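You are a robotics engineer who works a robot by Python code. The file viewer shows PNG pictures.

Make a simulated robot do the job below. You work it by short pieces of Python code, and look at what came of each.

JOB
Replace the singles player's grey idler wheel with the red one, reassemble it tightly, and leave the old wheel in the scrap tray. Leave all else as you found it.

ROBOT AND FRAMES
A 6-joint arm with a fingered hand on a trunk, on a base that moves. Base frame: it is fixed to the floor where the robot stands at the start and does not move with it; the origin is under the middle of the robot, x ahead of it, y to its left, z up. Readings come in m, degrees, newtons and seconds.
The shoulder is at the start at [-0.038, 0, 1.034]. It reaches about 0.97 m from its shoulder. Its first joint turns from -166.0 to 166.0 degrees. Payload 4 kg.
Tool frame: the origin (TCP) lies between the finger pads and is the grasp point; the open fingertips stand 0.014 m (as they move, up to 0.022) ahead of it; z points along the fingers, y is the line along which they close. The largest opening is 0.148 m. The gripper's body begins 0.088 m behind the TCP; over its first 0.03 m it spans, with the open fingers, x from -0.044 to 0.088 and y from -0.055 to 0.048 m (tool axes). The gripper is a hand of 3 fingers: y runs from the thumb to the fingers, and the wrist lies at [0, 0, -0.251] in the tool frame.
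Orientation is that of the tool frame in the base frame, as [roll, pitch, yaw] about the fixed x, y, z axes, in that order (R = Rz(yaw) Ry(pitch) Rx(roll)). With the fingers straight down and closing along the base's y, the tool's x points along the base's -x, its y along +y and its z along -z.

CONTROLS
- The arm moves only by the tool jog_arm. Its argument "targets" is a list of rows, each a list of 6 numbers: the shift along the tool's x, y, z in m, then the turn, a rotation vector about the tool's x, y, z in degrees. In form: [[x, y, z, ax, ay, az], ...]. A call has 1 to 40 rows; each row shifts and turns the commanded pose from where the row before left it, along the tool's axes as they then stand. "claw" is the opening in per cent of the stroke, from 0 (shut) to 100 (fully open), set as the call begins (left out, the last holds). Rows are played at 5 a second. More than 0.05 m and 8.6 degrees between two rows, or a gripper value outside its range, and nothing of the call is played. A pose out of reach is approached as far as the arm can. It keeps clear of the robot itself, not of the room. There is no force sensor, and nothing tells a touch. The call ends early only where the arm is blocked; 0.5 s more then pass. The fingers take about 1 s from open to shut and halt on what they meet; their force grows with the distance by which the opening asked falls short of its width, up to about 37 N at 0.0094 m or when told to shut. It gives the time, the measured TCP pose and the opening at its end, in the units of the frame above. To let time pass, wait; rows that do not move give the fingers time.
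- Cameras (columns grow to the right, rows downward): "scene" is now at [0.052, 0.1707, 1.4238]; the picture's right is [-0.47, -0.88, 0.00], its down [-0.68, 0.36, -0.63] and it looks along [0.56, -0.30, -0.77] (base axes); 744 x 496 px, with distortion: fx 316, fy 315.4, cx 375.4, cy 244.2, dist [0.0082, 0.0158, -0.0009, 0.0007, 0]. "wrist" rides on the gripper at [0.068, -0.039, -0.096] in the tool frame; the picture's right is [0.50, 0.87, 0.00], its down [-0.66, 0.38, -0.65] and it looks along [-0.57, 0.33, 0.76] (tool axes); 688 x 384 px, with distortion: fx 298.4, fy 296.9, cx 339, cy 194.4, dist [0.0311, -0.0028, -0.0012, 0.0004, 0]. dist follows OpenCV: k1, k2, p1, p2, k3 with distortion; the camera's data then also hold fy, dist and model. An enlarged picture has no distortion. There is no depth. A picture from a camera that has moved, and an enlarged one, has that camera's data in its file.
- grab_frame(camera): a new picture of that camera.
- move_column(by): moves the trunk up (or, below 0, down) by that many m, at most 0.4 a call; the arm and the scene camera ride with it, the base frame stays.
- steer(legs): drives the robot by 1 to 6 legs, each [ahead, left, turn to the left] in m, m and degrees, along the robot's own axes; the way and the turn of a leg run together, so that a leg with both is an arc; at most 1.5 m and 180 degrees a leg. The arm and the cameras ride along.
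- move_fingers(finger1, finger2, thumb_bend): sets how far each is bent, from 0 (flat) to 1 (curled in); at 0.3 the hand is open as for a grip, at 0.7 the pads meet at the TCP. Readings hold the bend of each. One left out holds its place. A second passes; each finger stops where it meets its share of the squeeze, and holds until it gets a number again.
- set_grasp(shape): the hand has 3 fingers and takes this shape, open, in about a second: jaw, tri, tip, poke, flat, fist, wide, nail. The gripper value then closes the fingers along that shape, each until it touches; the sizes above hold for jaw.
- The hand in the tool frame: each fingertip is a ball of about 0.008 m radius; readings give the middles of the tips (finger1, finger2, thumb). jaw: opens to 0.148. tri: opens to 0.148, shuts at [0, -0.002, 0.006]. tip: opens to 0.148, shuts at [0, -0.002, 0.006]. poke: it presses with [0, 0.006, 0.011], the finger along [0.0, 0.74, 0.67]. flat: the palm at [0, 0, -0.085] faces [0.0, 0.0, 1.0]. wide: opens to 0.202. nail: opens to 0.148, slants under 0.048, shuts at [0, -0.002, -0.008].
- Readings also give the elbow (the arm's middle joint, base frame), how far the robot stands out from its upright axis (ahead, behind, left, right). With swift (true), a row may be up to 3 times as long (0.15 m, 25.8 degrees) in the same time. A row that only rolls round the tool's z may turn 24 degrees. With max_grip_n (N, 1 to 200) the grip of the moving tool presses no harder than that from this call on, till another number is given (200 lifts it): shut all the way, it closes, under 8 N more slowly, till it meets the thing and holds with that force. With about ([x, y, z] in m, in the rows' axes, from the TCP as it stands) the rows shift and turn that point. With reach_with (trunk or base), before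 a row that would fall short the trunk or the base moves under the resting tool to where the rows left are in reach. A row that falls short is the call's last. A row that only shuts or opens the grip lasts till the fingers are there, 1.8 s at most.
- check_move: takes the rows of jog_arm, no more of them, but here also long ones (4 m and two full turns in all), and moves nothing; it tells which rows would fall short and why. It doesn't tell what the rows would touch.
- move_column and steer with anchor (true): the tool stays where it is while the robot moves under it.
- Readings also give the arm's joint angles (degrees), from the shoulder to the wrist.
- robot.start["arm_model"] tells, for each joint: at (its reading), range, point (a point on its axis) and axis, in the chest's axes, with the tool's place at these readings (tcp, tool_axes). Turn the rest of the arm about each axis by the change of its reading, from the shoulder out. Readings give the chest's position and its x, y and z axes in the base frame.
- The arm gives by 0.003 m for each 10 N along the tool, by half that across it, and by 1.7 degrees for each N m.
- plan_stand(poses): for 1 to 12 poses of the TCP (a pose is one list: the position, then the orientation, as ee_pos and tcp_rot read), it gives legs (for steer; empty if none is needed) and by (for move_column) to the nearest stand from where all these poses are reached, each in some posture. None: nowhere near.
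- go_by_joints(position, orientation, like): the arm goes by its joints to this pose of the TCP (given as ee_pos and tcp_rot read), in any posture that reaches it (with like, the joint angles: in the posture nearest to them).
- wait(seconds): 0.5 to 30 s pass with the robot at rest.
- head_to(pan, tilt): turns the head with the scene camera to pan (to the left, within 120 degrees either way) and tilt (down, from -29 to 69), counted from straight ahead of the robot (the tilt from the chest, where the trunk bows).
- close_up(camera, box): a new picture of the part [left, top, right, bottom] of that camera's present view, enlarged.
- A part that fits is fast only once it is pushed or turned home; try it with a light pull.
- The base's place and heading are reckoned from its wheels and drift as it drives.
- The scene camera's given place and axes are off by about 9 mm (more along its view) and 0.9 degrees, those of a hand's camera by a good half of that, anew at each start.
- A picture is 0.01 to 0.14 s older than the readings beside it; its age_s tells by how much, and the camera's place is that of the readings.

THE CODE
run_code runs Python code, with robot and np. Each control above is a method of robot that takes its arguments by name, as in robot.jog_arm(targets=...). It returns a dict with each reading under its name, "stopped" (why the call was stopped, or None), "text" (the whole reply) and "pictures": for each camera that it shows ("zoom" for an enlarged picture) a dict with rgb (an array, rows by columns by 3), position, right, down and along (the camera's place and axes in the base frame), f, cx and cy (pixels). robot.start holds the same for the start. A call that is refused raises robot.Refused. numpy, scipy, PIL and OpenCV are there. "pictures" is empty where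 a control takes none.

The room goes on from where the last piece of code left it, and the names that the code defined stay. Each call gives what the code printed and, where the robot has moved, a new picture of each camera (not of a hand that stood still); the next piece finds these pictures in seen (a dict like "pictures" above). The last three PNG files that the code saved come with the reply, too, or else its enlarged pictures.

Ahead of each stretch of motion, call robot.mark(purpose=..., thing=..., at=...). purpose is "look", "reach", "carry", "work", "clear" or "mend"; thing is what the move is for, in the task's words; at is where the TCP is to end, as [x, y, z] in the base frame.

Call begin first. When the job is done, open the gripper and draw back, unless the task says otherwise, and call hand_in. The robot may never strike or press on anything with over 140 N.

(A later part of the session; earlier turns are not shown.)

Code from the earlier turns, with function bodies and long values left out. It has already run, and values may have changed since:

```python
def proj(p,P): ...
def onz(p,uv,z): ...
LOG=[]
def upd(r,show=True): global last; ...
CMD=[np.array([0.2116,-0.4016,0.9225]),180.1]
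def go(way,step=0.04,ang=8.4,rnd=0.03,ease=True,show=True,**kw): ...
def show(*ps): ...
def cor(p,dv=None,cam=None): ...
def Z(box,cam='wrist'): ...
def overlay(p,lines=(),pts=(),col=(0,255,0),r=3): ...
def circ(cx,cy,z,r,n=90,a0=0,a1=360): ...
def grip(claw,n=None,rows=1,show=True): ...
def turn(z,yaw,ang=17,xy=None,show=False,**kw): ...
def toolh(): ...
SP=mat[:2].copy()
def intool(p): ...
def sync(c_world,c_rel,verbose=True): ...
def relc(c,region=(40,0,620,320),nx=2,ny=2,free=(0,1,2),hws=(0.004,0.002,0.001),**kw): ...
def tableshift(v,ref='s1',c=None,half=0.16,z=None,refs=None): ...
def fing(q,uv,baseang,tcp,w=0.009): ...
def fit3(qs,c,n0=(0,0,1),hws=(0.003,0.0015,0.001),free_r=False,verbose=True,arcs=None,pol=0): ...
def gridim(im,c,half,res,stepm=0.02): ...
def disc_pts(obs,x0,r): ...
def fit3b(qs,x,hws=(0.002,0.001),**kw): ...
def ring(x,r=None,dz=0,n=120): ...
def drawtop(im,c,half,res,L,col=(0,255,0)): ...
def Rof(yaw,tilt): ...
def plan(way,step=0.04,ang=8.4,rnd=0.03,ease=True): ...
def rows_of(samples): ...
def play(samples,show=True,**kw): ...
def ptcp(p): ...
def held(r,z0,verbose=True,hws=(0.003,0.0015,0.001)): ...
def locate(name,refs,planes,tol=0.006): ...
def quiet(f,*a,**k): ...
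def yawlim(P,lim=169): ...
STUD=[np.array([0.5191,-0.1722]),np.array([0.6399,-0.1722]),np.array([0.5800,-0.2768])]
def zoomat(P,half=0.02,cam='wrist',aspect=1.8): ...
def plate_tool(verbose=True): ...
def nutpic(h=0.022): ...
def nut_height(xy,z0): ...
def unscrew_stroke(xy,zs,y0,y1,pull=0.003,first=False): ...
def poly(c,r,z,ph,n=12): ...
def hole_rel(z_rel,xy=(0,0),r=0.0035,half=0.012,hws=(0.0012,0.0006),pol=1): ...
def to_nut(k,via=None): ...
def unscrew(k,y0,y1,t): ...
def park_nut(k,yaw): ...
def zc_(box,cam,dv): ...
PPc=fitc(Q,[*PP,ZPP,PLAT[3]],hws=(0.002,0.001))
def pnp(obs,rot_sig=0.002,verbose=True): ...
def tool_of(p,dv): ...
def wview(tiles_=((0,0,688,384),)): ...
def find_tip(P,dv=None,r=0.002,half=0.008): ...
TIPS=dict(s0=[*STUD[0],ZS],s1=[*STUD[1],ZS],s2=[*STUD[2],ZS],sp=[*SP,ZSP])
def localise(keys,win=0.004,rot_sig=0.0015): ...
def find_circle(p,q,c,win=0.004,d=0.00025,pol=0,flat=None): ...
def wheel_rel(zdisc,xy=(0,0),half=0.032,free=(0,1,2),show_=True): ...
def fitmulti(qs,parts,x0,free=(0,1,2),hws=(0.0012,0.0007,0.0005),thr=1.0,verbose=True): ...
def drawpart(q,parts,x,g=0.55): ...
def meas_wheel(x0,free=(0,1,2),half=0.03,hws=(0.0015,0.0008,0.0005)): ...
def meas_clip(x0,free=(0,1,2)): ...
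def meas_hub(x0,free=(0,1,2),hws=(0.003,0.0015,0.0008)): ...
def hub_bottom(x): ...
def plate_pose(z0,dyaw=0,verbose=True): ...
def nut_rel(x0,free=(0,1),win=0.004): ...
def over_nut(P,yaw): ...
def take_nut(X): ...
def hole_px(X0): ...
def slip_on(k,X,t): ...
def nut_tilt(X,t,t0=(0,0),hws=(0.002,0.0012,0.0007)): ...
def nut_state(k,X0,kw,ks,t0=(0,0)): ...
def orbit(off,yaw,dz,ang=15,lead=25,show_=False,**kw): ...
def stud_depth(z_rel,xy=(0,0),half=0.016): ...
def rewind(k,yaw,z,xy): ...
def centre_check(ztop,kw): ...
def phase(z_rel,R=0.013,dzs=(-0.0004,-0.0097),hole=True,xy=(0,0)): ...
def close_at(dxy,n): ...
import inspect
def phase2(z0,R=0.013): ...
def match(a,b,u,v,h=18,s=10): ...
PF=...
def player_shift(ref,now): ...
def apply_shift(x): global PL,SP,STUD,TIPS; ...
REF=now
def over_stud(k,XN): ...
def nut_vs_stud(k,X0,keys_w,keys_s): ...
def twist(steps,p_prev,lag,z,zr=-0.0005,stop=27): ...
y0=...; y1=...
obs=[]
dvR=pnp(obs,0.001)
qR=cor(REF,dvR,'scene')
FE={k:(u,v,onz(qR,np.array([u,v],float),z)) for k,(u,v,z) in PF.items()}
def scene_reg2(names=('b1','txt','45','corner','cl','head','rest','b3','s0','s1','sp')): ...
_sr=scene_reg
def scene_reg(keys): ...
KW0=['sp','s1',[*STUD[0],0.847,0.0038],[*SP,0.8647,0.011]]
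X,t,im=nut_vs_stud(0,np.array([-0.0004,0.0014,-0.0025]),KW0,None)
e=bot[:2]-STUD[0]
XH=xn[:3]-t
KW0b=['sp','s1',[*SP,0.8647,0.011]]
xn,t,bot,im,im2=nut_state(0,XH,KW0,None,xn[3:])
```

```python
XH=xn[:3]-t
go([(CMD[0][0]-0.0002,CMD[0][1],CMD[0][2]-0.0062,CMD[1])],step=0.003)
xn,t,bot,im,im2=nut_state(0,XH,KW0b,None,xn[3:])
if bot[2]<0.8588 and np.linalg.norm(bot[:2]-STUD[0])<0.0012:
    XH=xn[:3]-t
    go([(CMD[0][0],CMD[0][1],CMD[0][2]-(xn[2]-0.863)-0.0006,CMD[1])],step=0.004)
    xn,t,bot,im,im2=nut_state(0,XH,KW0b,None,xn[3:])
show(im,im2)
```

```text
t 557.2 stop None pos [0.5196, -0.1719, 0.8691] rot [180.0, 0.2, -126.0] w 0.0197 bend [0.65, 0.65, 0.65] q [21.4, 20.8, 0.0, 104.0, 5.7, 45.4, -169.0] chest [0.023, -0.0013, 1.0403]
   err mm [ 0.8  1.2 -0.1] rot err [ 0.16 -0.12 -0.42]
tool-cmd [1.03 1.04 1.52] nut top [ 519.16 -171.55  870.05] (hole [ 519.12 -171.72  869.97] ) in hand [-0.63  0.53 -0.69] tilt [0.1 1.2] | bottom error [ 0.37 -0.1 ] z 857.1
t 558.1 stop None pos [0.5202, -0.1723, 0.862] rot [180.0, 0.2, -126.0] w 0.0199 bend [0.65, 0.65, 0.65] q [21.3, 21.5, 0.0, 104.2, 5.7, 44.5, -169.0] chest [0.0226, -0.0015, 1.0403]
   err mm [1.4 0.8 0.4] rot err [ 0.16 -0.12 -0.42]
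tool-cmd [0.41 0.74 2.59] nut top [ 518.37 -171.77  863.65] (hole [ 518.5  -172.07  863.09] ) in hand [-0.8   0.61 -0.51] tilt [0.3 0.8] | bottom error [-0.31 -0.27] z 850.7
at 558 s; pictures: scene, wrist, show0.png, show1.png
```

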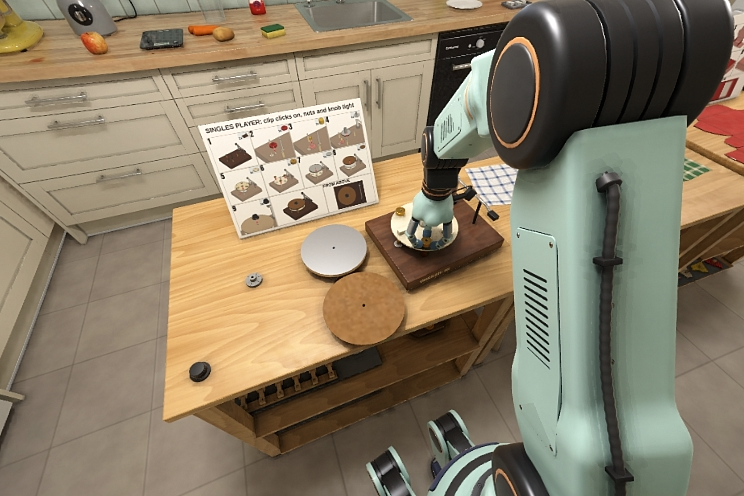

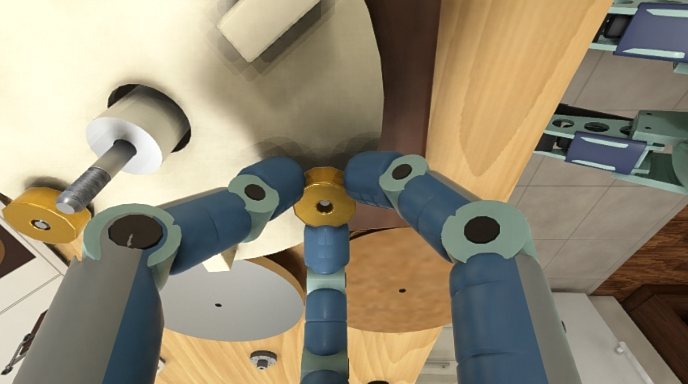

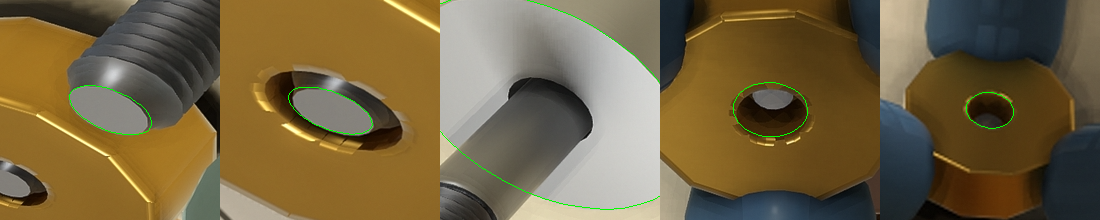

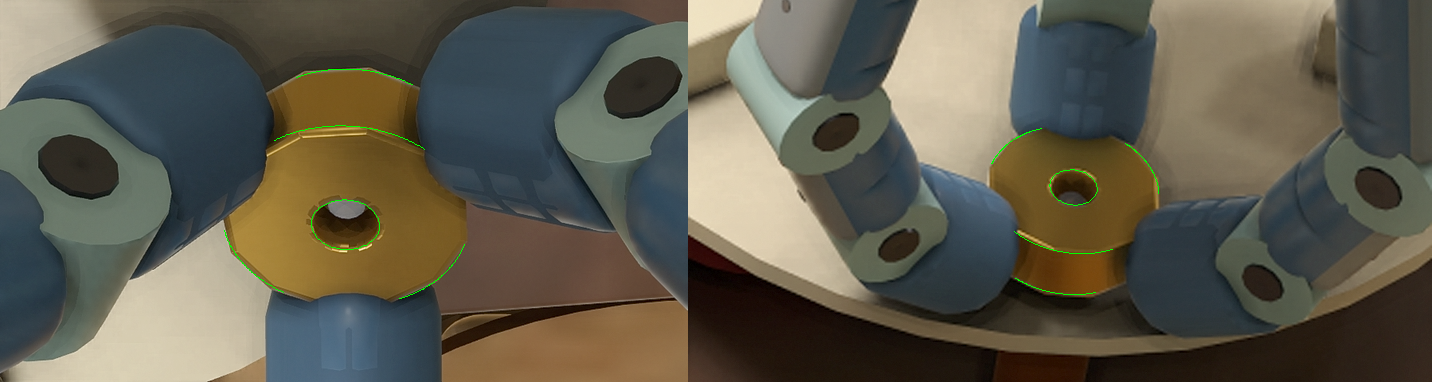

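```python
off=(xn[:3]-t)[:2]; cxy=CMD[0][:2]+off; print(cxy-STUD[0],CMD)
robot.mark(purpose='work',thing='nut',at=[float(cxy[0]),float(cxy[1]),0.861])
p0,i0=phase2(-0.0008)
r=orbit(off,y0,-0.0011,show_=True)
p1,i1=phase2(-0.0008); print(p0,p1)
show(np.hstack([i0,i1]),zoomat([*STUD[0],0.855],0.03,'scene'))
```

```text
[-0.0005 -0.0011] [array([ 0.5188, -0.1731,  0.8616]), 234.42483047685369]
t 563.6 stop None pos [0.5188, -0.1715, 0.8618] rot [-179.9, -0.2, -103.7] w 0.02 bend [0.65, 0.65, 0.65] q [21.1, 21.5, 0.0, 104.4, 5.2, 44.2, 169.3] chest [0.0227, -0.0015, 1.0403]
   err mm [-0.1  1.3  1.3] rot err [-0.22 -0.05 -0.12]
21.5 24.5
at 564 s; pictures: scene, wrist, show0.png, show1.png
```

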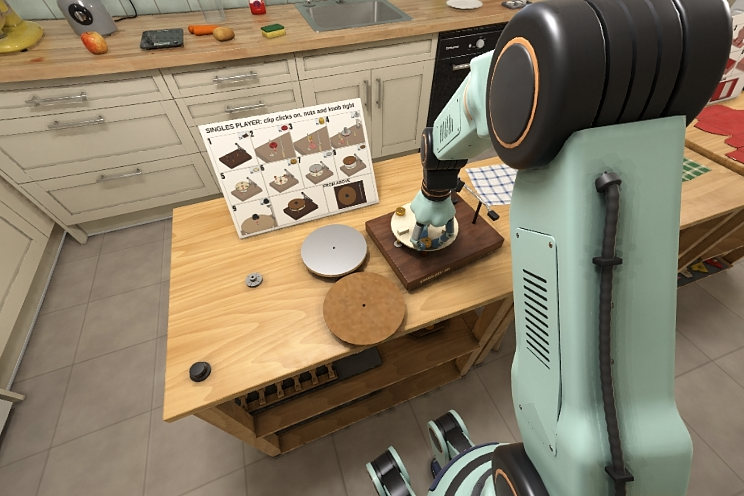

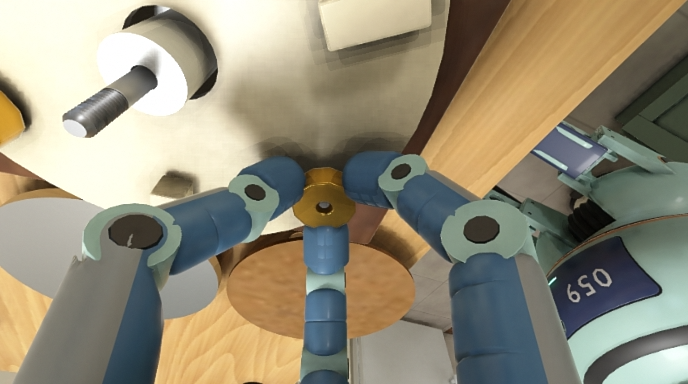

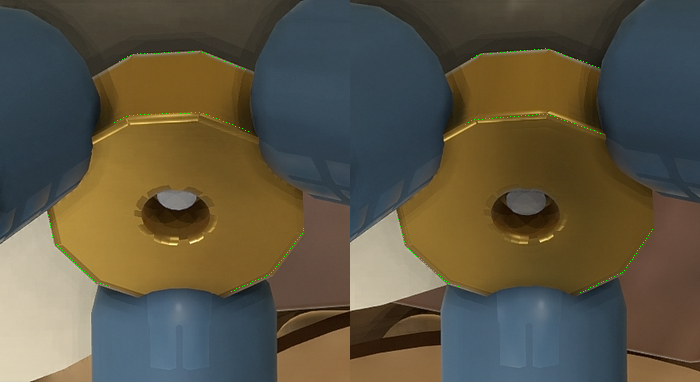

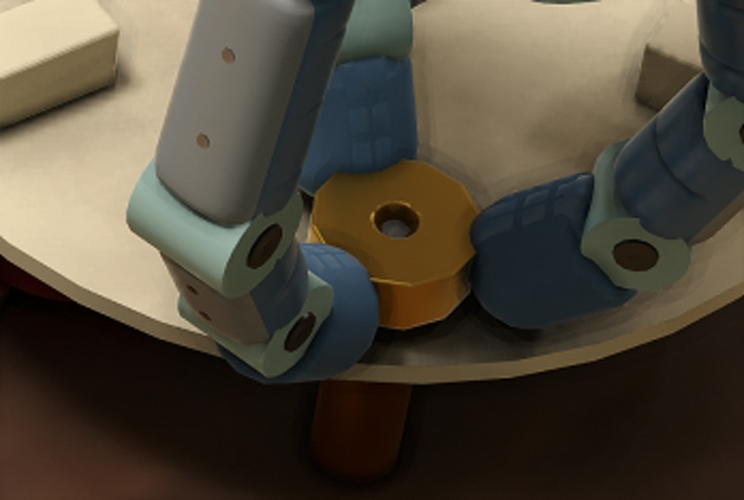

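```python
cxy=STUD[0]-np.array([0.0004,0.0011])
ims=[]
for z in (0.8624,0.8616):
    rewind(0,y1,z,cxy); grip(0,12,show=False)
    pa,ia=phase2(-0.0015)
    r=orbit(np.zeros(2),y0,-0.0008,show_=True)
    pb,ib=phase2(-0.0015); print(pa,pb); ims+=[ia,ib]
    if r['stopped']: break
now=Z([355,185,515,295],'scene')
show(np.hstack(ims),zoomat([*STUD[0],0.855],0.03,'scene'),(REF['rgb']//2+now['rgb']//2))
```

```text
t 575.2 stop None pos [0.5189, -0.1699, 0.8626] rot [-179.7, 0.0, -103.7] w 0.0177 bend [0.65, 0.65, 0.66] q [21.2, 21.3, 0.0, 104.6, 5.5, 44.0, 169.0] chest [0.0233, -0.0015, 1.0403]
   err mm [0.8 2.6 1. ] rot err [-0.07 -0.29 -0.12]
14.0 12.0
t 586.8 stop None pos [0.5179, -0.17, 0.862] rot [-179.9, 0.1, -104.0] w 0.0189 bend [0.65, 0.65, 0.65] q [21.2, 21.4, 0.0, 104.7, 5.6, 44.1, 169.2] chest [0.023, -0.0016, 1.0403]
   err mm [-0.2  2.5  1.2] rot err [ 0.07 -0.12 -0.42]
6.0 10.0
at 587 s; pictures: scene, wrist, show0.png, show1.png, show2.png
```

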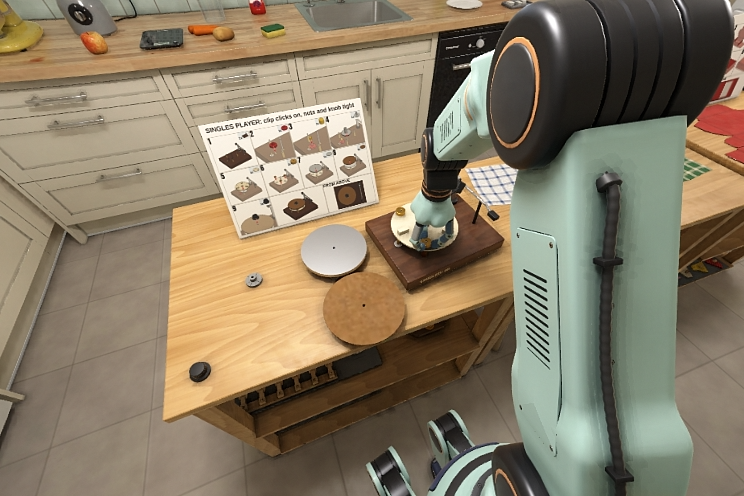

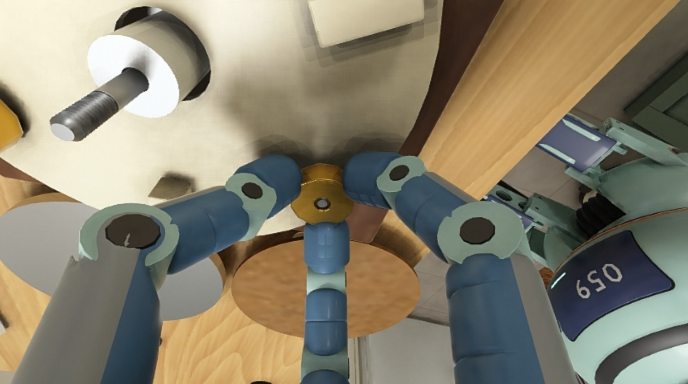

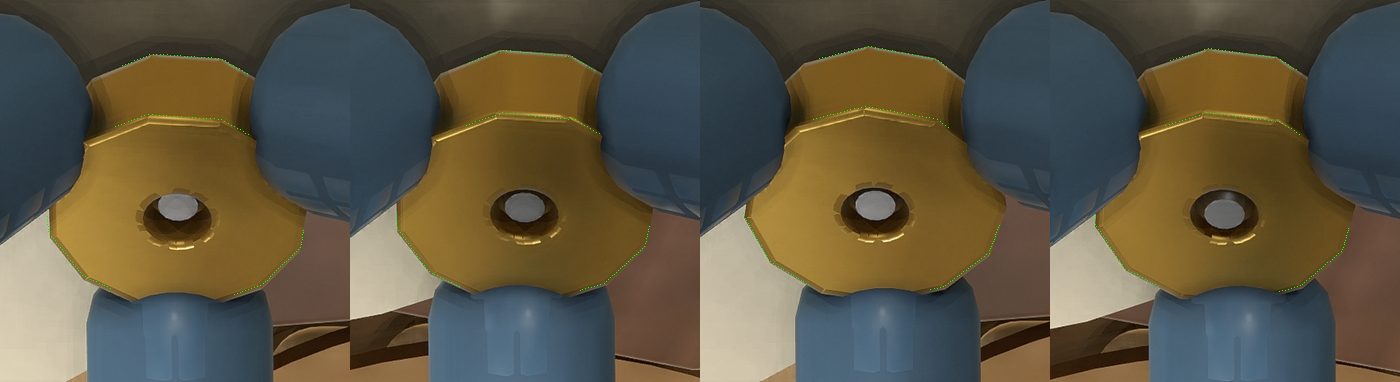

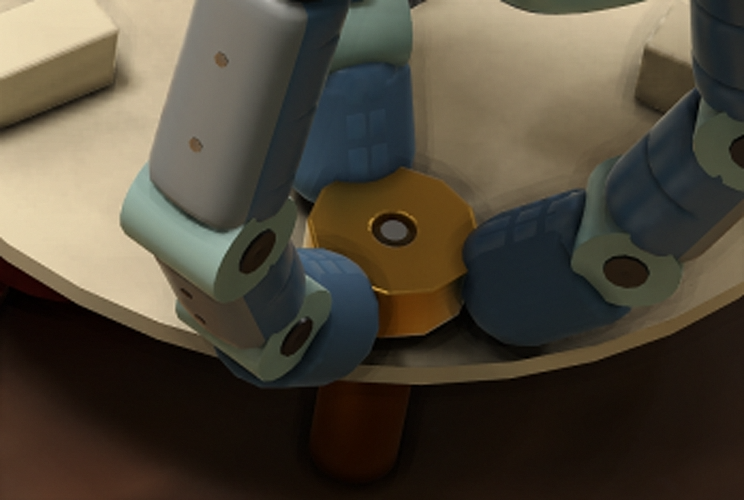

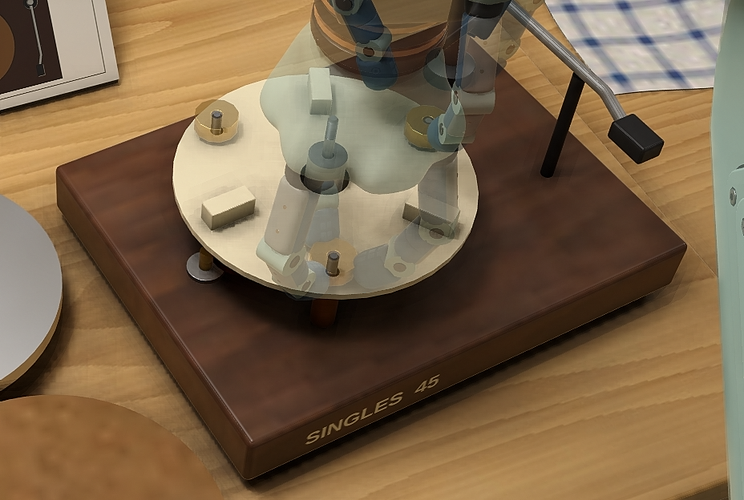

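```python
rewind(0,y0+250,0.8608,cxy-np.array([0,0.0005])); r=grip(0,34)
pa,ia=phase2(-0.0012)
r=turn(0.8607,CMD[1]-140,ang=12,show=True)
pb,ib=phase2(-0.0008); lag=(pb-pa+5)%30-5; print(pa,pb,'lag',lag)
pp,lag,ims=twist([20,20],pb,lag,0.861)
now=Z([355,185,515,295],'scene')
show(np.hstack([ia,ib]+ims),(REF['rgb']//2+now['rgb']//2))
```

```text
t 592.8 stop None pos [0.5192, -0.1701, 0.8605] rot [179.9, 0.1, 146.2] w 0.022 bend [0.66, 0.66, 0.64] q [21.3, 21.5, 0.0, 104.6, 5.6, 44.0, -81.2] chest [0.0233, -0.0016, 1.0403]
   tips [[0.0147, 0.0089, 0.0049], [-0.0142, 0.0056, 0.005], [0.0, -0.0165, 0.004]] err mm [ 1.1  2.9 -0.3]
t 596.1 stop None pos [0.5169, -0.1685, 0.8598] rot [-179.9, 0.3, 6.3] w 0.022 bend [0.66, 0.67, 0.64] q [21.1, 21.6, 0.0, 104.4, 5.3, 44.5, 59.3] chest [0.023, -0.0013, 1.0403]
   err mm [-1.2  4.5 -0.9] rot err [ 0.07  0.31 -0.13]
26.0 23.0 lag -3.0
step 20 phase 20.5 lag -5.5 rot err -0.02 err [1.4 2.4 0.6] J6 79.1 bend [0.67, 0.66, 0.64]
step 20 phase 19.5 lag -6.5 rot err 0.58 err [1.4 1.4 0.3] J6 98.7 bend [0.67, 0.65, 0.64]
at 599 s; pictures: scene, wrist, show0.png, show1.png
```

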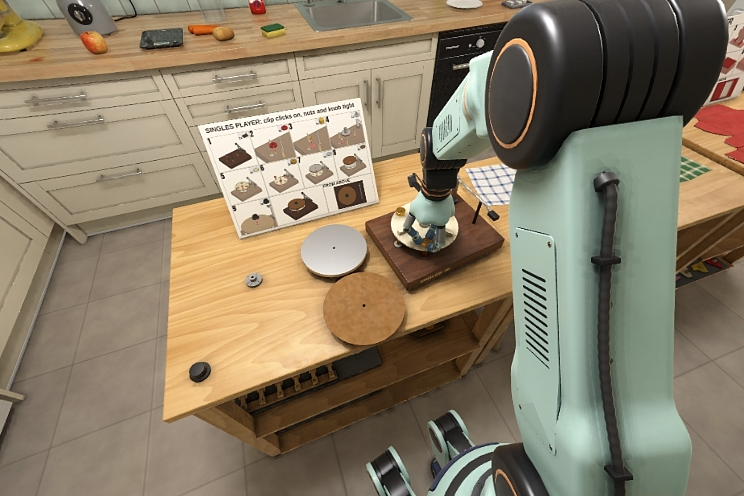

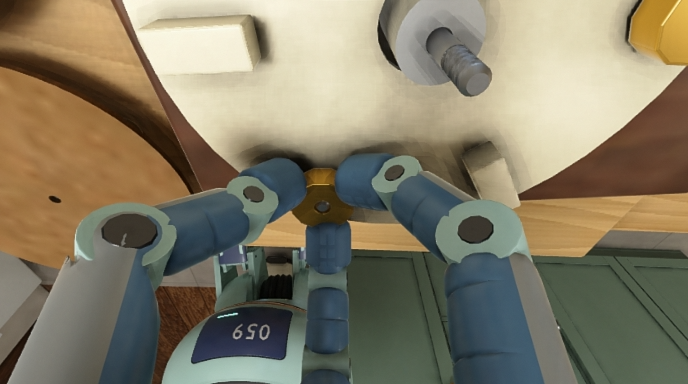

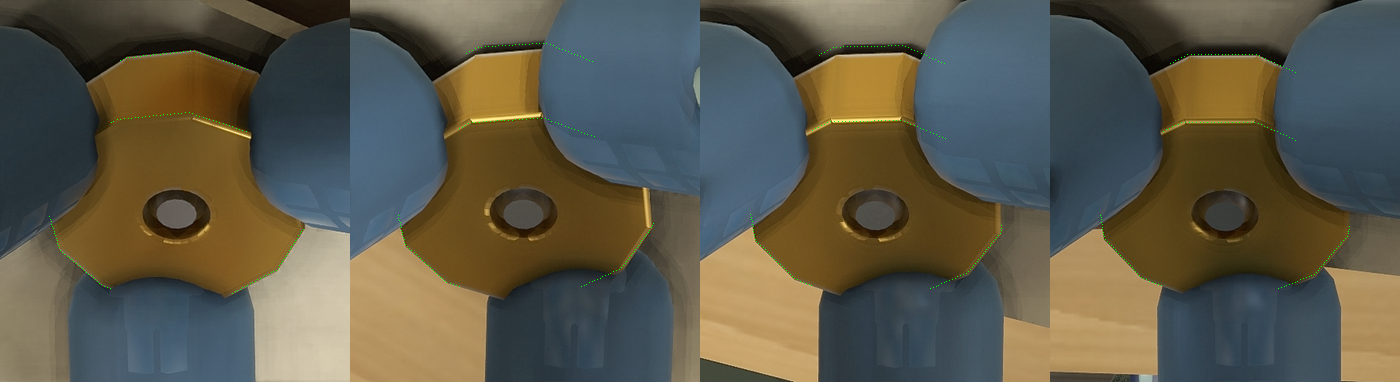

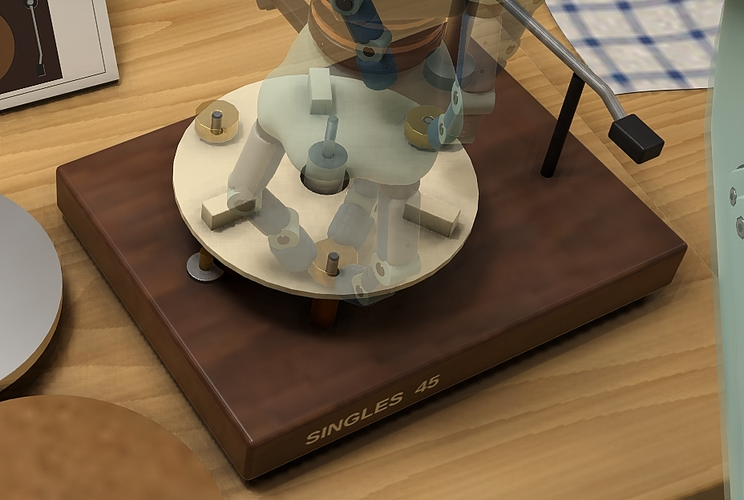

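```python
pp,lag,ims2=twist([14],pp,0,0.861)
now=Z([355,185,515,295],'scene')
show(np.hstack([ims[-1]]+ims2),(REF['rgb']//2+now['rgb']//2))
```

```text
step 14 phase 22.0 lag 2.5 rot err 0.98 err [1.3 0.9 0.3] J6 112.3 bend [0.67, 0.65, 0.64]
at 600 s; pictures: scene, wrist, show0.png, show1.png
```

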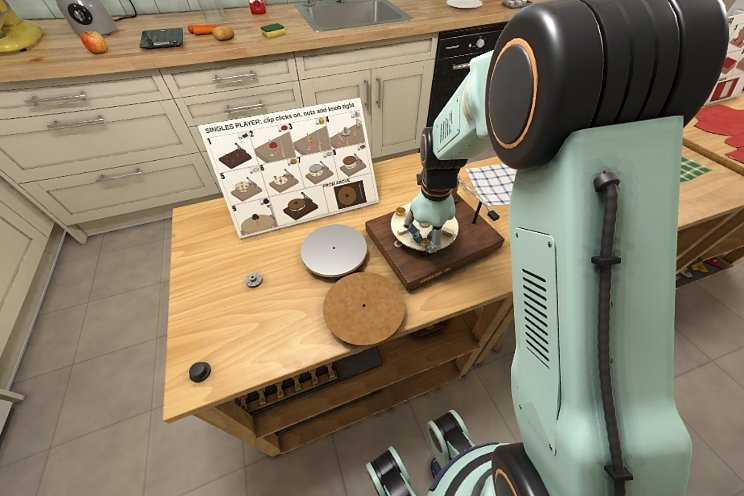

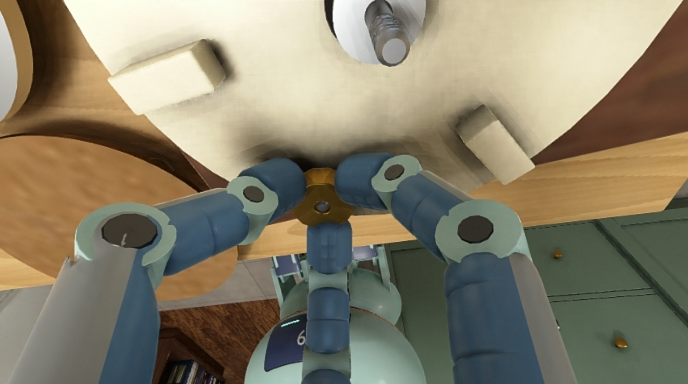

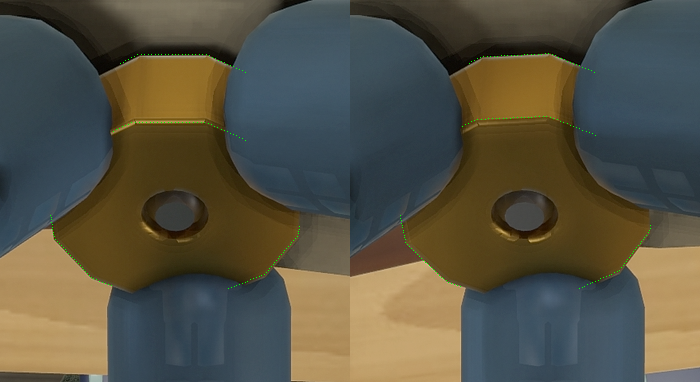

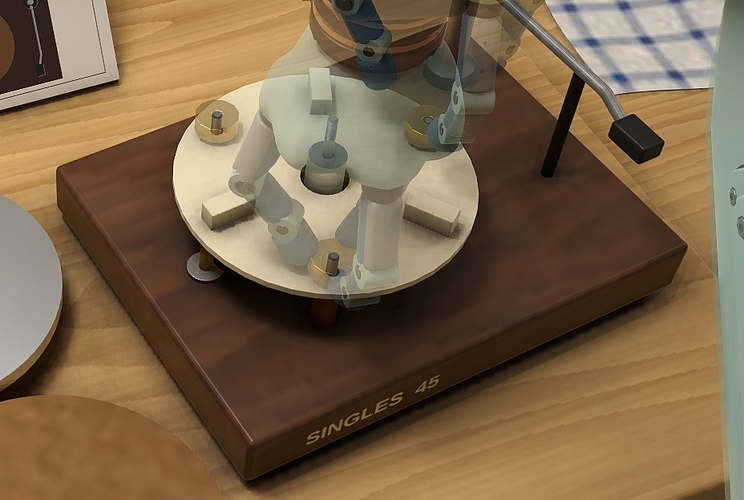

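```python
for i,L in enumerate(LOG):
    if 'cmd' in L and 'ee_pos' in L and L['time']<240:
        c=L['cmd']; re=((L['tcp_rot'][2]-c[3]+180)%360-180)
        print(i,L['time'],np.round(c[:3],4),round(c[3]),'re',round(re,2),'w',L['gripper_width'],L.get('shape'),np.round(np.array(L['fingertips'])[:,:2].ravel()*1000,0))
show(nutpic(0.02))
```

```text
w 0.0267 jaw [ 17.  10. -17.   9.   1. -20.]
12 38.9 [ 0.5798 -0.2069  0.906 ] 232 re -0.1 w 0.0267 jaw [ 17.  10. -17.  10.   1. -20.]
13 40.3 [ 0.5798 -0.2069  0.906 ] 232 re -0.2 w 0.0415 jaw [ 24.  14. -24.  14.  -0. -28.]
14 43.7 [ 0.5798 -0.2069  0.906 ] -96 re 0.0 w 0.0415 jaw [ 24.  14. -24.  14.  -0. -28.]
15 45.1 [ 0.5798 -0.2069  0.906 ] -96 re 0.4 w 0.0276 jaw [ 16.   9. -17.  11.  -0. -20.]
16 53.5 [ 0.5798 -0.2069  0.9078] 225 re 0.21 w 0.0277 jaw [ 16.  11. -17.  11.   0. -18.]
17 54.3 [ 0.5798 -0.2069  0.9078] 232 re 0.3 w 0.0277 jaw [ 16.  10. -17.  11.   0. -18.]
18 55.5 [ 0.5798 -0.2069  0.9078] 232 re 0.1 w 0.0386 jaw [ 23.  14. -24.  14.  -1. -28.]
19 59.0 [ 0.5798 -0.2069  0.9078] -96 re -0.1 w 0.0383 jaw [ 24.  14. -24.  14.  -1. -28.]
20 60.3 [ 0.5798 -0.2069  0.9078] -96 re 0.2 w 0.0243 jaw [ 17.  10. -16.  10.   0. -20.]
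21 65.1 [ 0.5798 -0.2069  0.909 ] 232 re 0.1 w 0.0242 jaw [ 17.  10. -16.   9.   0. -20.]
22 66.6 [ 0.5798 -0.2069  0.955 ] 232 re -0.1 w 0.0239 jaw [ 18.  10. -16.   9.   0. -21.]
23 70.5 [0.505 0.385 0.797] 180 re 0.2 w 0.0239 jaw [ 18.   9. -16.   9.   0. -21.]
24 71.9 [0.505  0.385  0.7842] 180 re 0.2 w 0.0239 jaw [ 18.   9. -16.   9.   0. -21.]
25 73.0 [0.505  0.385  0.7842] 180 re 0.3 w 0.0465 jaw [ 28.  16. -28.  16.  -0. -32.]
26 74.1 [0.505 0.385 0.83 ] 180 re 0.3 w 0.0459 jaw [ 28.  16. -28.  16.   0. -31.]
27 77.6 [ 0.5795 -0.2069  0.935 ] 120 re 0.0 w 0.1476 jaw [ 71.  41. -72.  41.   0. -82.]
29 79.8 [ 0.5795 -0.2069  0.8715] 120 re 0.0 w 0.2015 wide [  96.   55.  -95.   55.    1. -108.]
30 81.1 [ 0.5795 -0.2069  0.8715] 120 re 0.0 w 0.1834 wide [ 87.  50. -86.  50.   0. -99.]
31 83.0 [ 0.5795 -0.2069  0.905 ] 120 re 0.0 w 0.1835 wide [ 87.  50. -86.  50.   0. -98.]
32 86.2 [0.47  0.021 0.793] 120 re 0.2 w 0.1154 wide [ 54.  30. -61.  34.   0. -70.]
33 92.2 [0.47  0.021 0.885] 120 re 0.0 w 0.077 wide [ 40.  22. -40.  23.   0. -46.]
34 94.1 [ 0.5192 -0.0328  0.8149] 140 re 0.1 w 0.202 wide [  95.   56.  -96.   55.    0. -109.]
35 95.6 [ 0.5192 -0.0377  0.7836] 140 re 0.1 w 0.202 wide [  95.   56.  -96.   55.    0. -109.]
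36 96.8 [ 0.5192 -0.0377  0.7836] 140 re 0.3 w 0.1851 wide [  87.   50.  -86.   50.    0. -101.]
37 98.0 [ 0.5192 -0.0377  0.7956] 140 re 0.1 w 0.1848 wide [  87.   50.  -86.   50.   -0. -100.]
38 100.5 [0.471 0.023 0.778] 120 re 0.2 w 0.1845 wide [  87.   50.  -86.   49.   -0. -100.]
39 101.8 [0.471  0.023  0.7695] 120 re 0.2 w 0.1856 wide [  87.   50.  -87.   49.   -0. -100.]
40 102.9 [0.471  0.023  0.7695] 120 re 0.2 w 0.202 wide [  96.   54.  -96.   56.   -0. -109.]
41 103.9 [0.471 0.022 0.815] 120 re 0.2 w 0.2013 wide [  96.   54.  -94.   55.   -0. -109.]
42 106.6 [ 0.5795 -0.2069  0.895 ] 130 re -0.1 w 0.2011 wide [  96.   54.  -94.   55.   -0. -109.]
43 107.9 [ 0.5795 -0.2069  0.8608] 130 re -0.1 w 0.2011 wide [  96.   54.  -94.   55.   -0. -109.]
44 109.6 [ 0.5795 -0.2069  0.8608] 130 re -0.1 w 0.1682 wide [ 78.  45. -81.  47.   0. -91.]
45 111.1 [ 0.5795 -0.2069  0.87  ] 130 re -0.1 w 0.1692 wide [ 76.  44. -79.  46.   0. -90.]
46 113.2 [ 0.5795 -0.2069  0.908 ] 130 re -0.1 w 0.168 wide [ 78.  44. -79.  46.   0. -90.]
47 116.5 [0.6565 0.0175 0.79  ] 130 re -0.1 w 0.1685 wide [ 77.  44. -78.  46.   0. -90.]
48 117.8 [0.6565 0.0175 0.7815] 130 re 0.0 w 0.1687 wide [ 77.  44. -79.  48.   0. -90.]
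49 119.0 [0.6565 0.0175 0.7815] 130 re -0.1 w 0.1948 wide [  92.   52.  -92.   53.   -0. -106.]
50 120.6 [0.6565 0.0175 0.85  ] 130 re -0.1 w 0.1948 wide [  92.   52.  -92.   53.   -0. -106.]
52 124.2 [ 0.585 -0.17   0.945] 60 re 0.1 w 0.0889 tri [ 45.  26. -45.  25.  -0. -53.]
53 129.1 [ 0.5191 -0.1722  0.885 ] -104 re 0.01 w 0.0401 tri [ 24.  15. -24.  15.   0. -28.]
54 130.4 [ 0.5191 -0.1722  0.8618] -104 re 0.11 w 0.0401 tri [ 24.  15. -24.  15.   0. -28.]
55 131.7 [ 0.5191 -0.1722  0.8618] -104 re 0.11 w 0.021 tri [ 16.  10. -15.   9.   0. -18.]
56 133.6 [ 0.5191 -0.1722  0.8621] -79 re 0.01 w 0.0211 tri [ 15.   9. -14.  10.  -0. -16.]
57 138.2 [ 0.5191 -0.1722  0.8635] 234 re 0.11 w 0.0205 tri [ 14.  10. -15.   9.  -0. -16.]
58 139.9 [ 0.5191 -0.1722  0.863 ] 234 re 0.21 w 0.0387 tri [ 23.  14. -24.  14.  -0. -26.]
59 143.6 [ 0.5191 -0.1722  0.863 ] -104 re 0.01 w 0.0387 tri [ 23.  14. -24.  14.  -0. -26.]
60 145.1 [ 0.5191 -0.1722  0.863 ] -104 re 0.21 w 0.0211 tri [ 14.   9. -16.   8.  -0. -18.]
61 149.9 [ 0.5191 -0.1722  0.867 ] 234 re 0.51 w 0.0215 tri [ 14.   9. -16.   9.   0. -17.]
62 150.5 [ 0.5191 -0.1722  0.864 ] 234 re 0.41 w 0.0251 tri [ 18.  10. -17.  10.   0. -20.]
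63 154.3 [ 0.5191 -0.1722  0.864 ] -104 re 0.21 w 0.0388 tri [ 24.  13. -24.  14.   0. -28.]
64 155.8 [ 0.5191 -0.1722  0.864 ] -104 re 0.51 w 0.0211 tri [ 15.   8. -14.   9.  -0. -16.]
65 160.6 [ 0.5191 -0.1722  0.868 ] 234 re 0.31 w 0.0199 tri [ 15.   8. -16.   9.  -0. -16.]
66 161.2 [ 0.5191 -0.1722  0.865 ] 234 re 0.21 w 0.0243 tri [ 18.   9. -18.   9.   0. -19.]
67 165.0 [ 0.5191 -0.1722  0.865 ] -104 re 0.21 w 0.0387 tri [ 24.  14. -24.  14.   0. -27.]
68 166.3 [ 0.5191 -0.1722  0.865 ] -104 re 0.31 w 0.0184 tri [ 15.  10. -16.   9.   0. -16.]
69 171.1 [ 0.5191 -0.1722  0.869 ] 234 re 0.91 w 0.018 tri [ 17.   9. -15.   9.   0. -16.]
70 172.7 [ 0.5191 -0.1722  0.9   ] 234 re 0.31 w 0.0179 tri [ 17.   8. -15.  10.   0. -16.]
71 175.6 [0.6794 0.0537 0.8165] 120 re 0.3 w 0.0185 tri [ 17.  10. -15.  10.   0. -15.]
72 177.1 [0.6794 0.0537 0.8064] 120 re 0.3 w 0.0186 tri [ 17.  10. -15.   9.   0. -15.]
73 178.4 [0.6794 0.0537 0.8064] 120 re 0.3 w 0.0406 tri [ 24.  14. -24.  14.  -0. -28.]
74 179.1 [0.6794 0.0537 0.8264] 120 re 0.3 w 0.0405 tri [ 23.  13. -24.  14.  -0. -28.]
75 183.0 [ 0.6399 -0.1722  0.885 ] -98 re 0.34 w 0.0405 tri [ 23.  13. -24.  14.  -0. -28.]
76 184.6 [ 0.6399 -0.1722  0.862 ] -98 re 0.44 w 0.0405 tri [ 23.  13. -24.  14.  -0. -28.]
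77 186.1 [ 0.6399 -0.1722  0.862 ] -98 re 0.44 w 0.0195 tri [ 15.   8. -15.   8.   0. -18.]
78 187.5 [ 0.6399 -0.1722  0.8622] -78 re 0.44 w 0.0195 tri [ 15.   8. -15.   8.   0. -18.]
79 192.2 [ 0.6399 -0.1722  0.864 ] 240 re 0.64 w 0.0191 tri [ 14.   8. -15.   8.  -0. -17.]
80 193.9 [ 0.6399 -0.1722  0.863 ] 240 re 0.44 w 0.0394 tri [ 24.  14. -23.  14.   0. -27.]
81 197.5 [ 0.6399 -0.1722  0.863 ] -98 re 0.34 w 0.0394 tri [ 24.  14. -23.  14.   0. -27.]
82 198.8 [ 0.6399 -0.1722  0.863 ] -98 re 0.54 w 0.0214 tri [ 16.   9. -14.   9.  -0. -18.]
83 203.7 [ 0.6399 -0.1722  0.8655] 240 re 0.44 w 0.0222 tri [ 13.   8. -14.   8.  -0. -18.]
84 204.4 [ 0.6399 -0.1722  0.864 ] 240 re 0.44 w 0.0278 tri [ 17.  12. -18.  10.  -0. -22.]
85 208.1 [ 0.6399 -0.1722  0.864 ] -98 re 0.04 w 0.0397 tri [ 25.  13. -22.  14.  -0. -28.]
86 210.3 [ 0.6399 -0.1722  0.864 ] -98 re 0.34 w 0.0225 tri [ 15.   7. -15.   8.  -0. -18.]
87 215.1 [ 0.6399 -0.1722  0.8665] 240 re 0.64 w 0.0213 tri [ 16.   6. -14.  10.  -0. -17.]
88 216.3 [ 0.6399 -0.1722  0.8652] 240 re 0.54 w 0.0398 tri [ 24.  14. -23.  14.   0. -27.]
89 219.9 [ 0.6399 -0.1722  0.8652] -98 re 0.14 w 0.0398 tri [ 24.  14. -24.  14.   0. -27.]
90 221.2 [ 0.6399 -0.1722  0.8652] -98 re 0.54 w 0.0207 tri [ 15.   9. -15.   8.  -0. -18.]
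91 223.8 [ 0.6399 -0.1722  0.8705] 52 re 0.44 w 0.0205 tri [ 16.   9. -14.   8.   0. -17.]
92 224.9 [ 0.6399 -0.1722  0.895 ] 52 re 0.24 w 0.0208 tri [ 16.   9. -14.   8.   0. -17.]
93 227.2 [0.6149 0.0165 0.8165] 20 re 0.4 w 0.0201 tri [ 16.   9. -14.   8.   0. -17.]
94 227.9 [0.6149 0.0165 0.8086] 20 re 0.4 w 0.0201 tri [ 16.   9. -14.   8.   0. -17.]
95 229.2 [0.6149 0.0165 0.8086] 20 re 0.4 w 0.041 tri [ 24.  14. -27.  15.  -0. -28.]
96 229.9 [0.6149 0.0165 0.8286] 20 re 0.4 w 0.0394 tri [ 23.  13. -24.  14.  -0. -28.]
97 233.0 [ 0.58   -0.2768  0.885 ] -111 re 0.59 w 0.039 tri [ 23.  13. -24.  13.  -0. -28.]
98 234.4 [ 0.58   -0.2768  0.862 ] -110 re 0.19 w 0.039 tri [ 23.  13. -24.  13.  -0. -28.]
99 235.7 [ 0.58   -0.2768  0.862 ] -110 re 0.19 w 0.0205 tri [ 15.  10. -14.   9.   0. -17.]
100 237.6 [ 0.58   -0.2768  0.8622] -90 re -0.01 w 0.0202 tri [ 15.  10. -14.   9.   0. -17.]
at 600 s; pictures: show0.png
```

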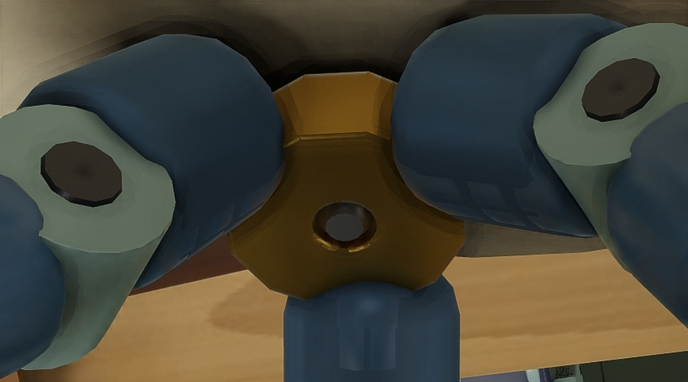

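```python
robot.mark(purpose='clear',thing='nut',at=[float(cxy[0]),float(cxy[1]),0.90])
grip(30,show=False)
go([(*CMD[0][:2],0.886,CMD[1])],step=0.013,ease=False,show=False)
robot.mark(purpose='reach',thing='platter',at=[0.6562,0.0168,0.781])
go([(CMD[0][0]+0.003,CMD[0][1]+0.012,0.928,CMD[1]+12),(0.6562,0.0168,0.90,120),(0.6562,0.0168,0.835,130)],step=0.04,rnd=0.03,ang=14,swift=True,claw=100)
upd(robot.set_grasp(shape='wide'))
c=quiet(relc,PPc,region=(0,0,688,384)); print('platter rel',c*1000,'expected',(PPc[:3]-CMD[0])*1000)
now=Z([355,185,515,295],'scene')
g=robot.grab_frame(camera='wrist')['pictures']['wrist']
show(overlay(intool(g),[circ(*c)]),now)
```

```text
t 606.4 stop None pos [0.6578, 0.0177, 0.8378] rot [179.9, -0.2, 129.6] w 0.1466 bend [0.3, 0.3, 0.31] q [-1.6, 37.1, 0.0, 77.9, -0.1, 54.4, -38.0] chest [0.0232, -0.0013, 1.04]
   err mm [1.6 0.9 2.8] rot err [ 0.22  0.05 -0.4 ]
t 607.3 stop None pos [0.658, 0.0177, 0.8377] rot [179.9, -0.2, 129.6] w 0.2008 bend [0.06, 0.05, 0.0] q [-1.6, 37.1, 0.0, 77.9, -0.1, 54.4, -37.9] chest [0.0232, -0.0012, 1.04]
platter rel [ -1.1553  -0.4723 -43.5072  85.5565] expected [ -0.2843  -0.6744 -40.5975]
at 607 s; pictures: scene, wrist, show0.png, show1.png
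```

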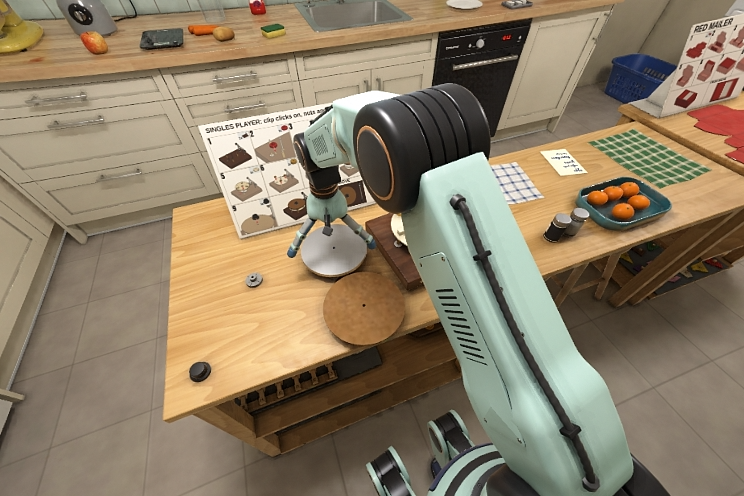

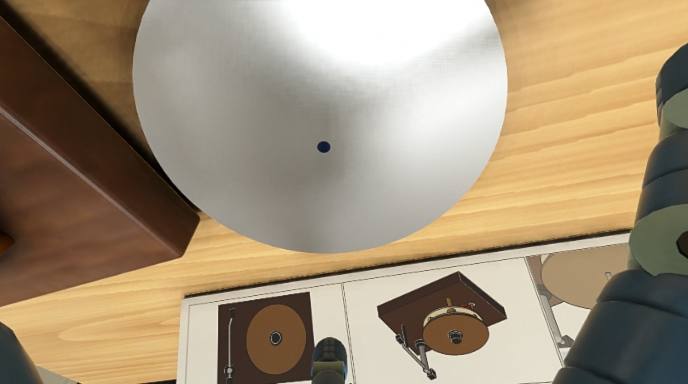

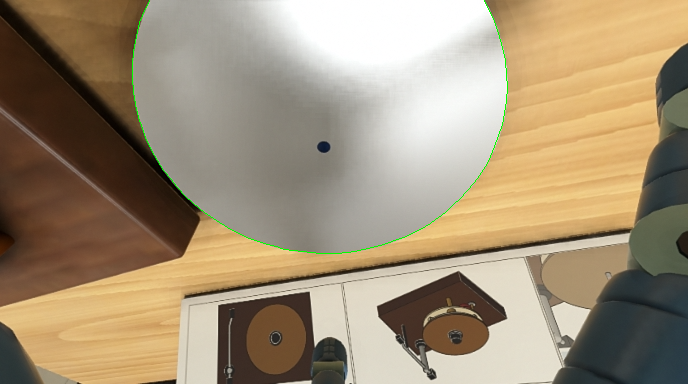

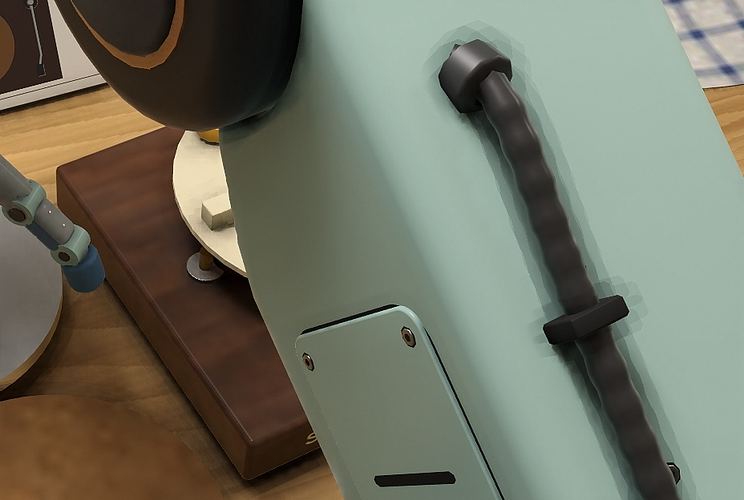

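```python
tg=CMD[0]+c[:3]-[0,0,0.0135]+[0,0,0.0007]
go([(tg[0],tg[1],tg[2]+0.02,130),(*tg,130)],step=0.015,rnd=0.005)
d0=held(0.0855,0.0135); print(d0)
g=robot.grab_frame(camera='wrist')['pictures']['wrist']
show(overlay(intool(g),[circ(*d0[:3],0.0855)]),Z([285,205,405,285],'scene'))
```

```text
t 608.8 stop None pos [0.6567, 0.0179, 0.7803] rot [179.9, -0.2, 129.6] w 0.1995 bend [0.07, 0.05, 0.0] q [-1.5, 41.9, 0.0, 79.1, 0.0, 48.4, -38.0] chest [0.0232, -0.0012, 1.04]
   err mm [1.7 1.6 1.6] rot err [ 0.22  0.05 -0.4 ]
disc [ 1.08  0.09 12.94] tilt [-0.09  0.11]
   in tool [ -0.62   0.89 -12.94]
[ 0.0011  0.0001  0.0129 -0.0015  0.002   0.0855]
at 609 s; pictures: scene, wrist, show0.png, show1.png
```

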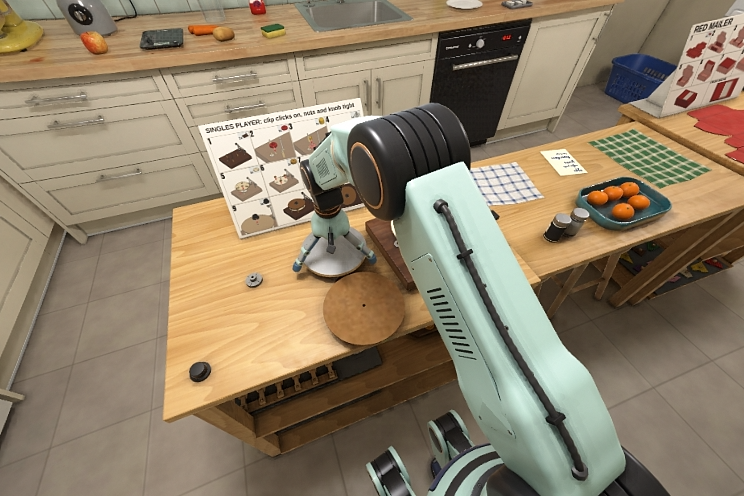

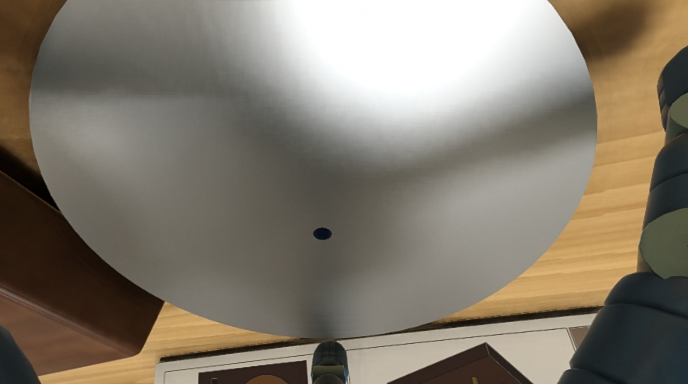

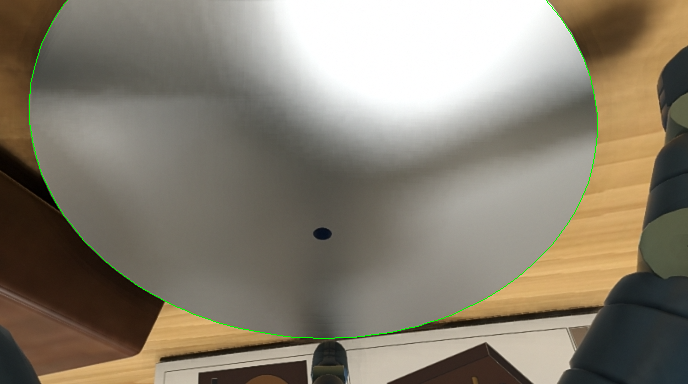

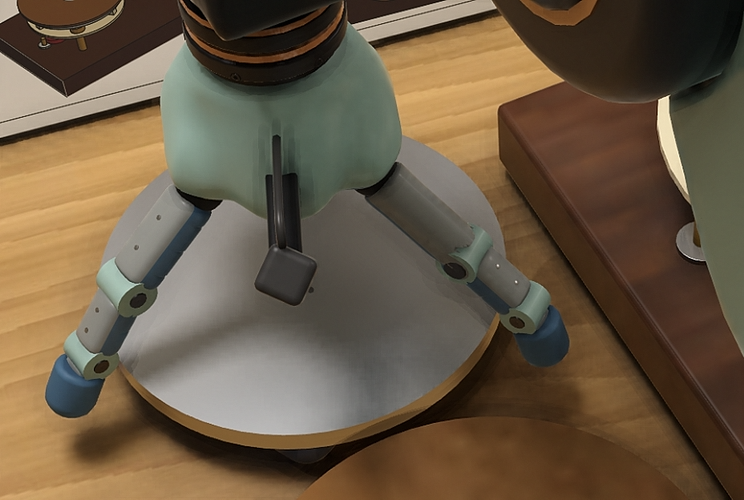

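```python
go([(CMD[0][0]+0.0005,CMD[0][1],CMD[0][2]-0.001,130)],show=False)
r=grip(0,12)
d1=held(0.0855,0.014)
robot.mark(purpose='carry',thing='platter',at=[float(SP[0]),float(SP[1]),0.862])
go([(CMD[0][0],CMD[0][1],CMD[0][2]+0.012,130)],step=0.005)
d2=held(0.0855,0.0135)
g=robot.grab_frame(camera='wrist')['pictures']['wrist']
show(overlay(intool(g),[circ(*d2[:3],0.0855)]),Z([285,205,405,285],'scene'))
```

```text
t 611.1 stop None pos [0.657, 0.017, 0.7795] rot [179.7, -0.3, 129.7] w 0.1698 bend [0.23, 0.23, 0.16] q [-1.5, 42.0, 0.0, 78.9, 0.0, 48.3, -38.1] chest [0.0231, -0.0012, 1.04]
   tips [[0.0795, 0.0451, 0.0], [-0.0791, 0.0452, 0.0003], [-0.0002, -0.0902, 0.0007]] err mm [1.5 0.7 1.8]
disc [-0.08 -0.03 13.47] tilt [-0.08  0.04]
   in tool [  0.03  -0.08 -13.47]
t 612.5 stop None pos [0.6564, 0.0167, 0.7903] rot [179.9, -0.1, 129.5] w 0.1684 bend [0.23, 0.23, 0.18] q [-1.5, 40.9, 0.0, 79.0, 0.0, 49.5, -38.0] chest [0.0234, -0.0012, 1.04]
   err mm [0.9 0.4 0.6] rot err [ 0.14 -0.01 -0.5 ]
disc [ 0.08 -0.09 12.61] tilt [-0.07  0.21]
   in tool [ -0.12   0.   -12.61]
at 612 s; pictures: scene, wrist, show0.png, show1.png
```

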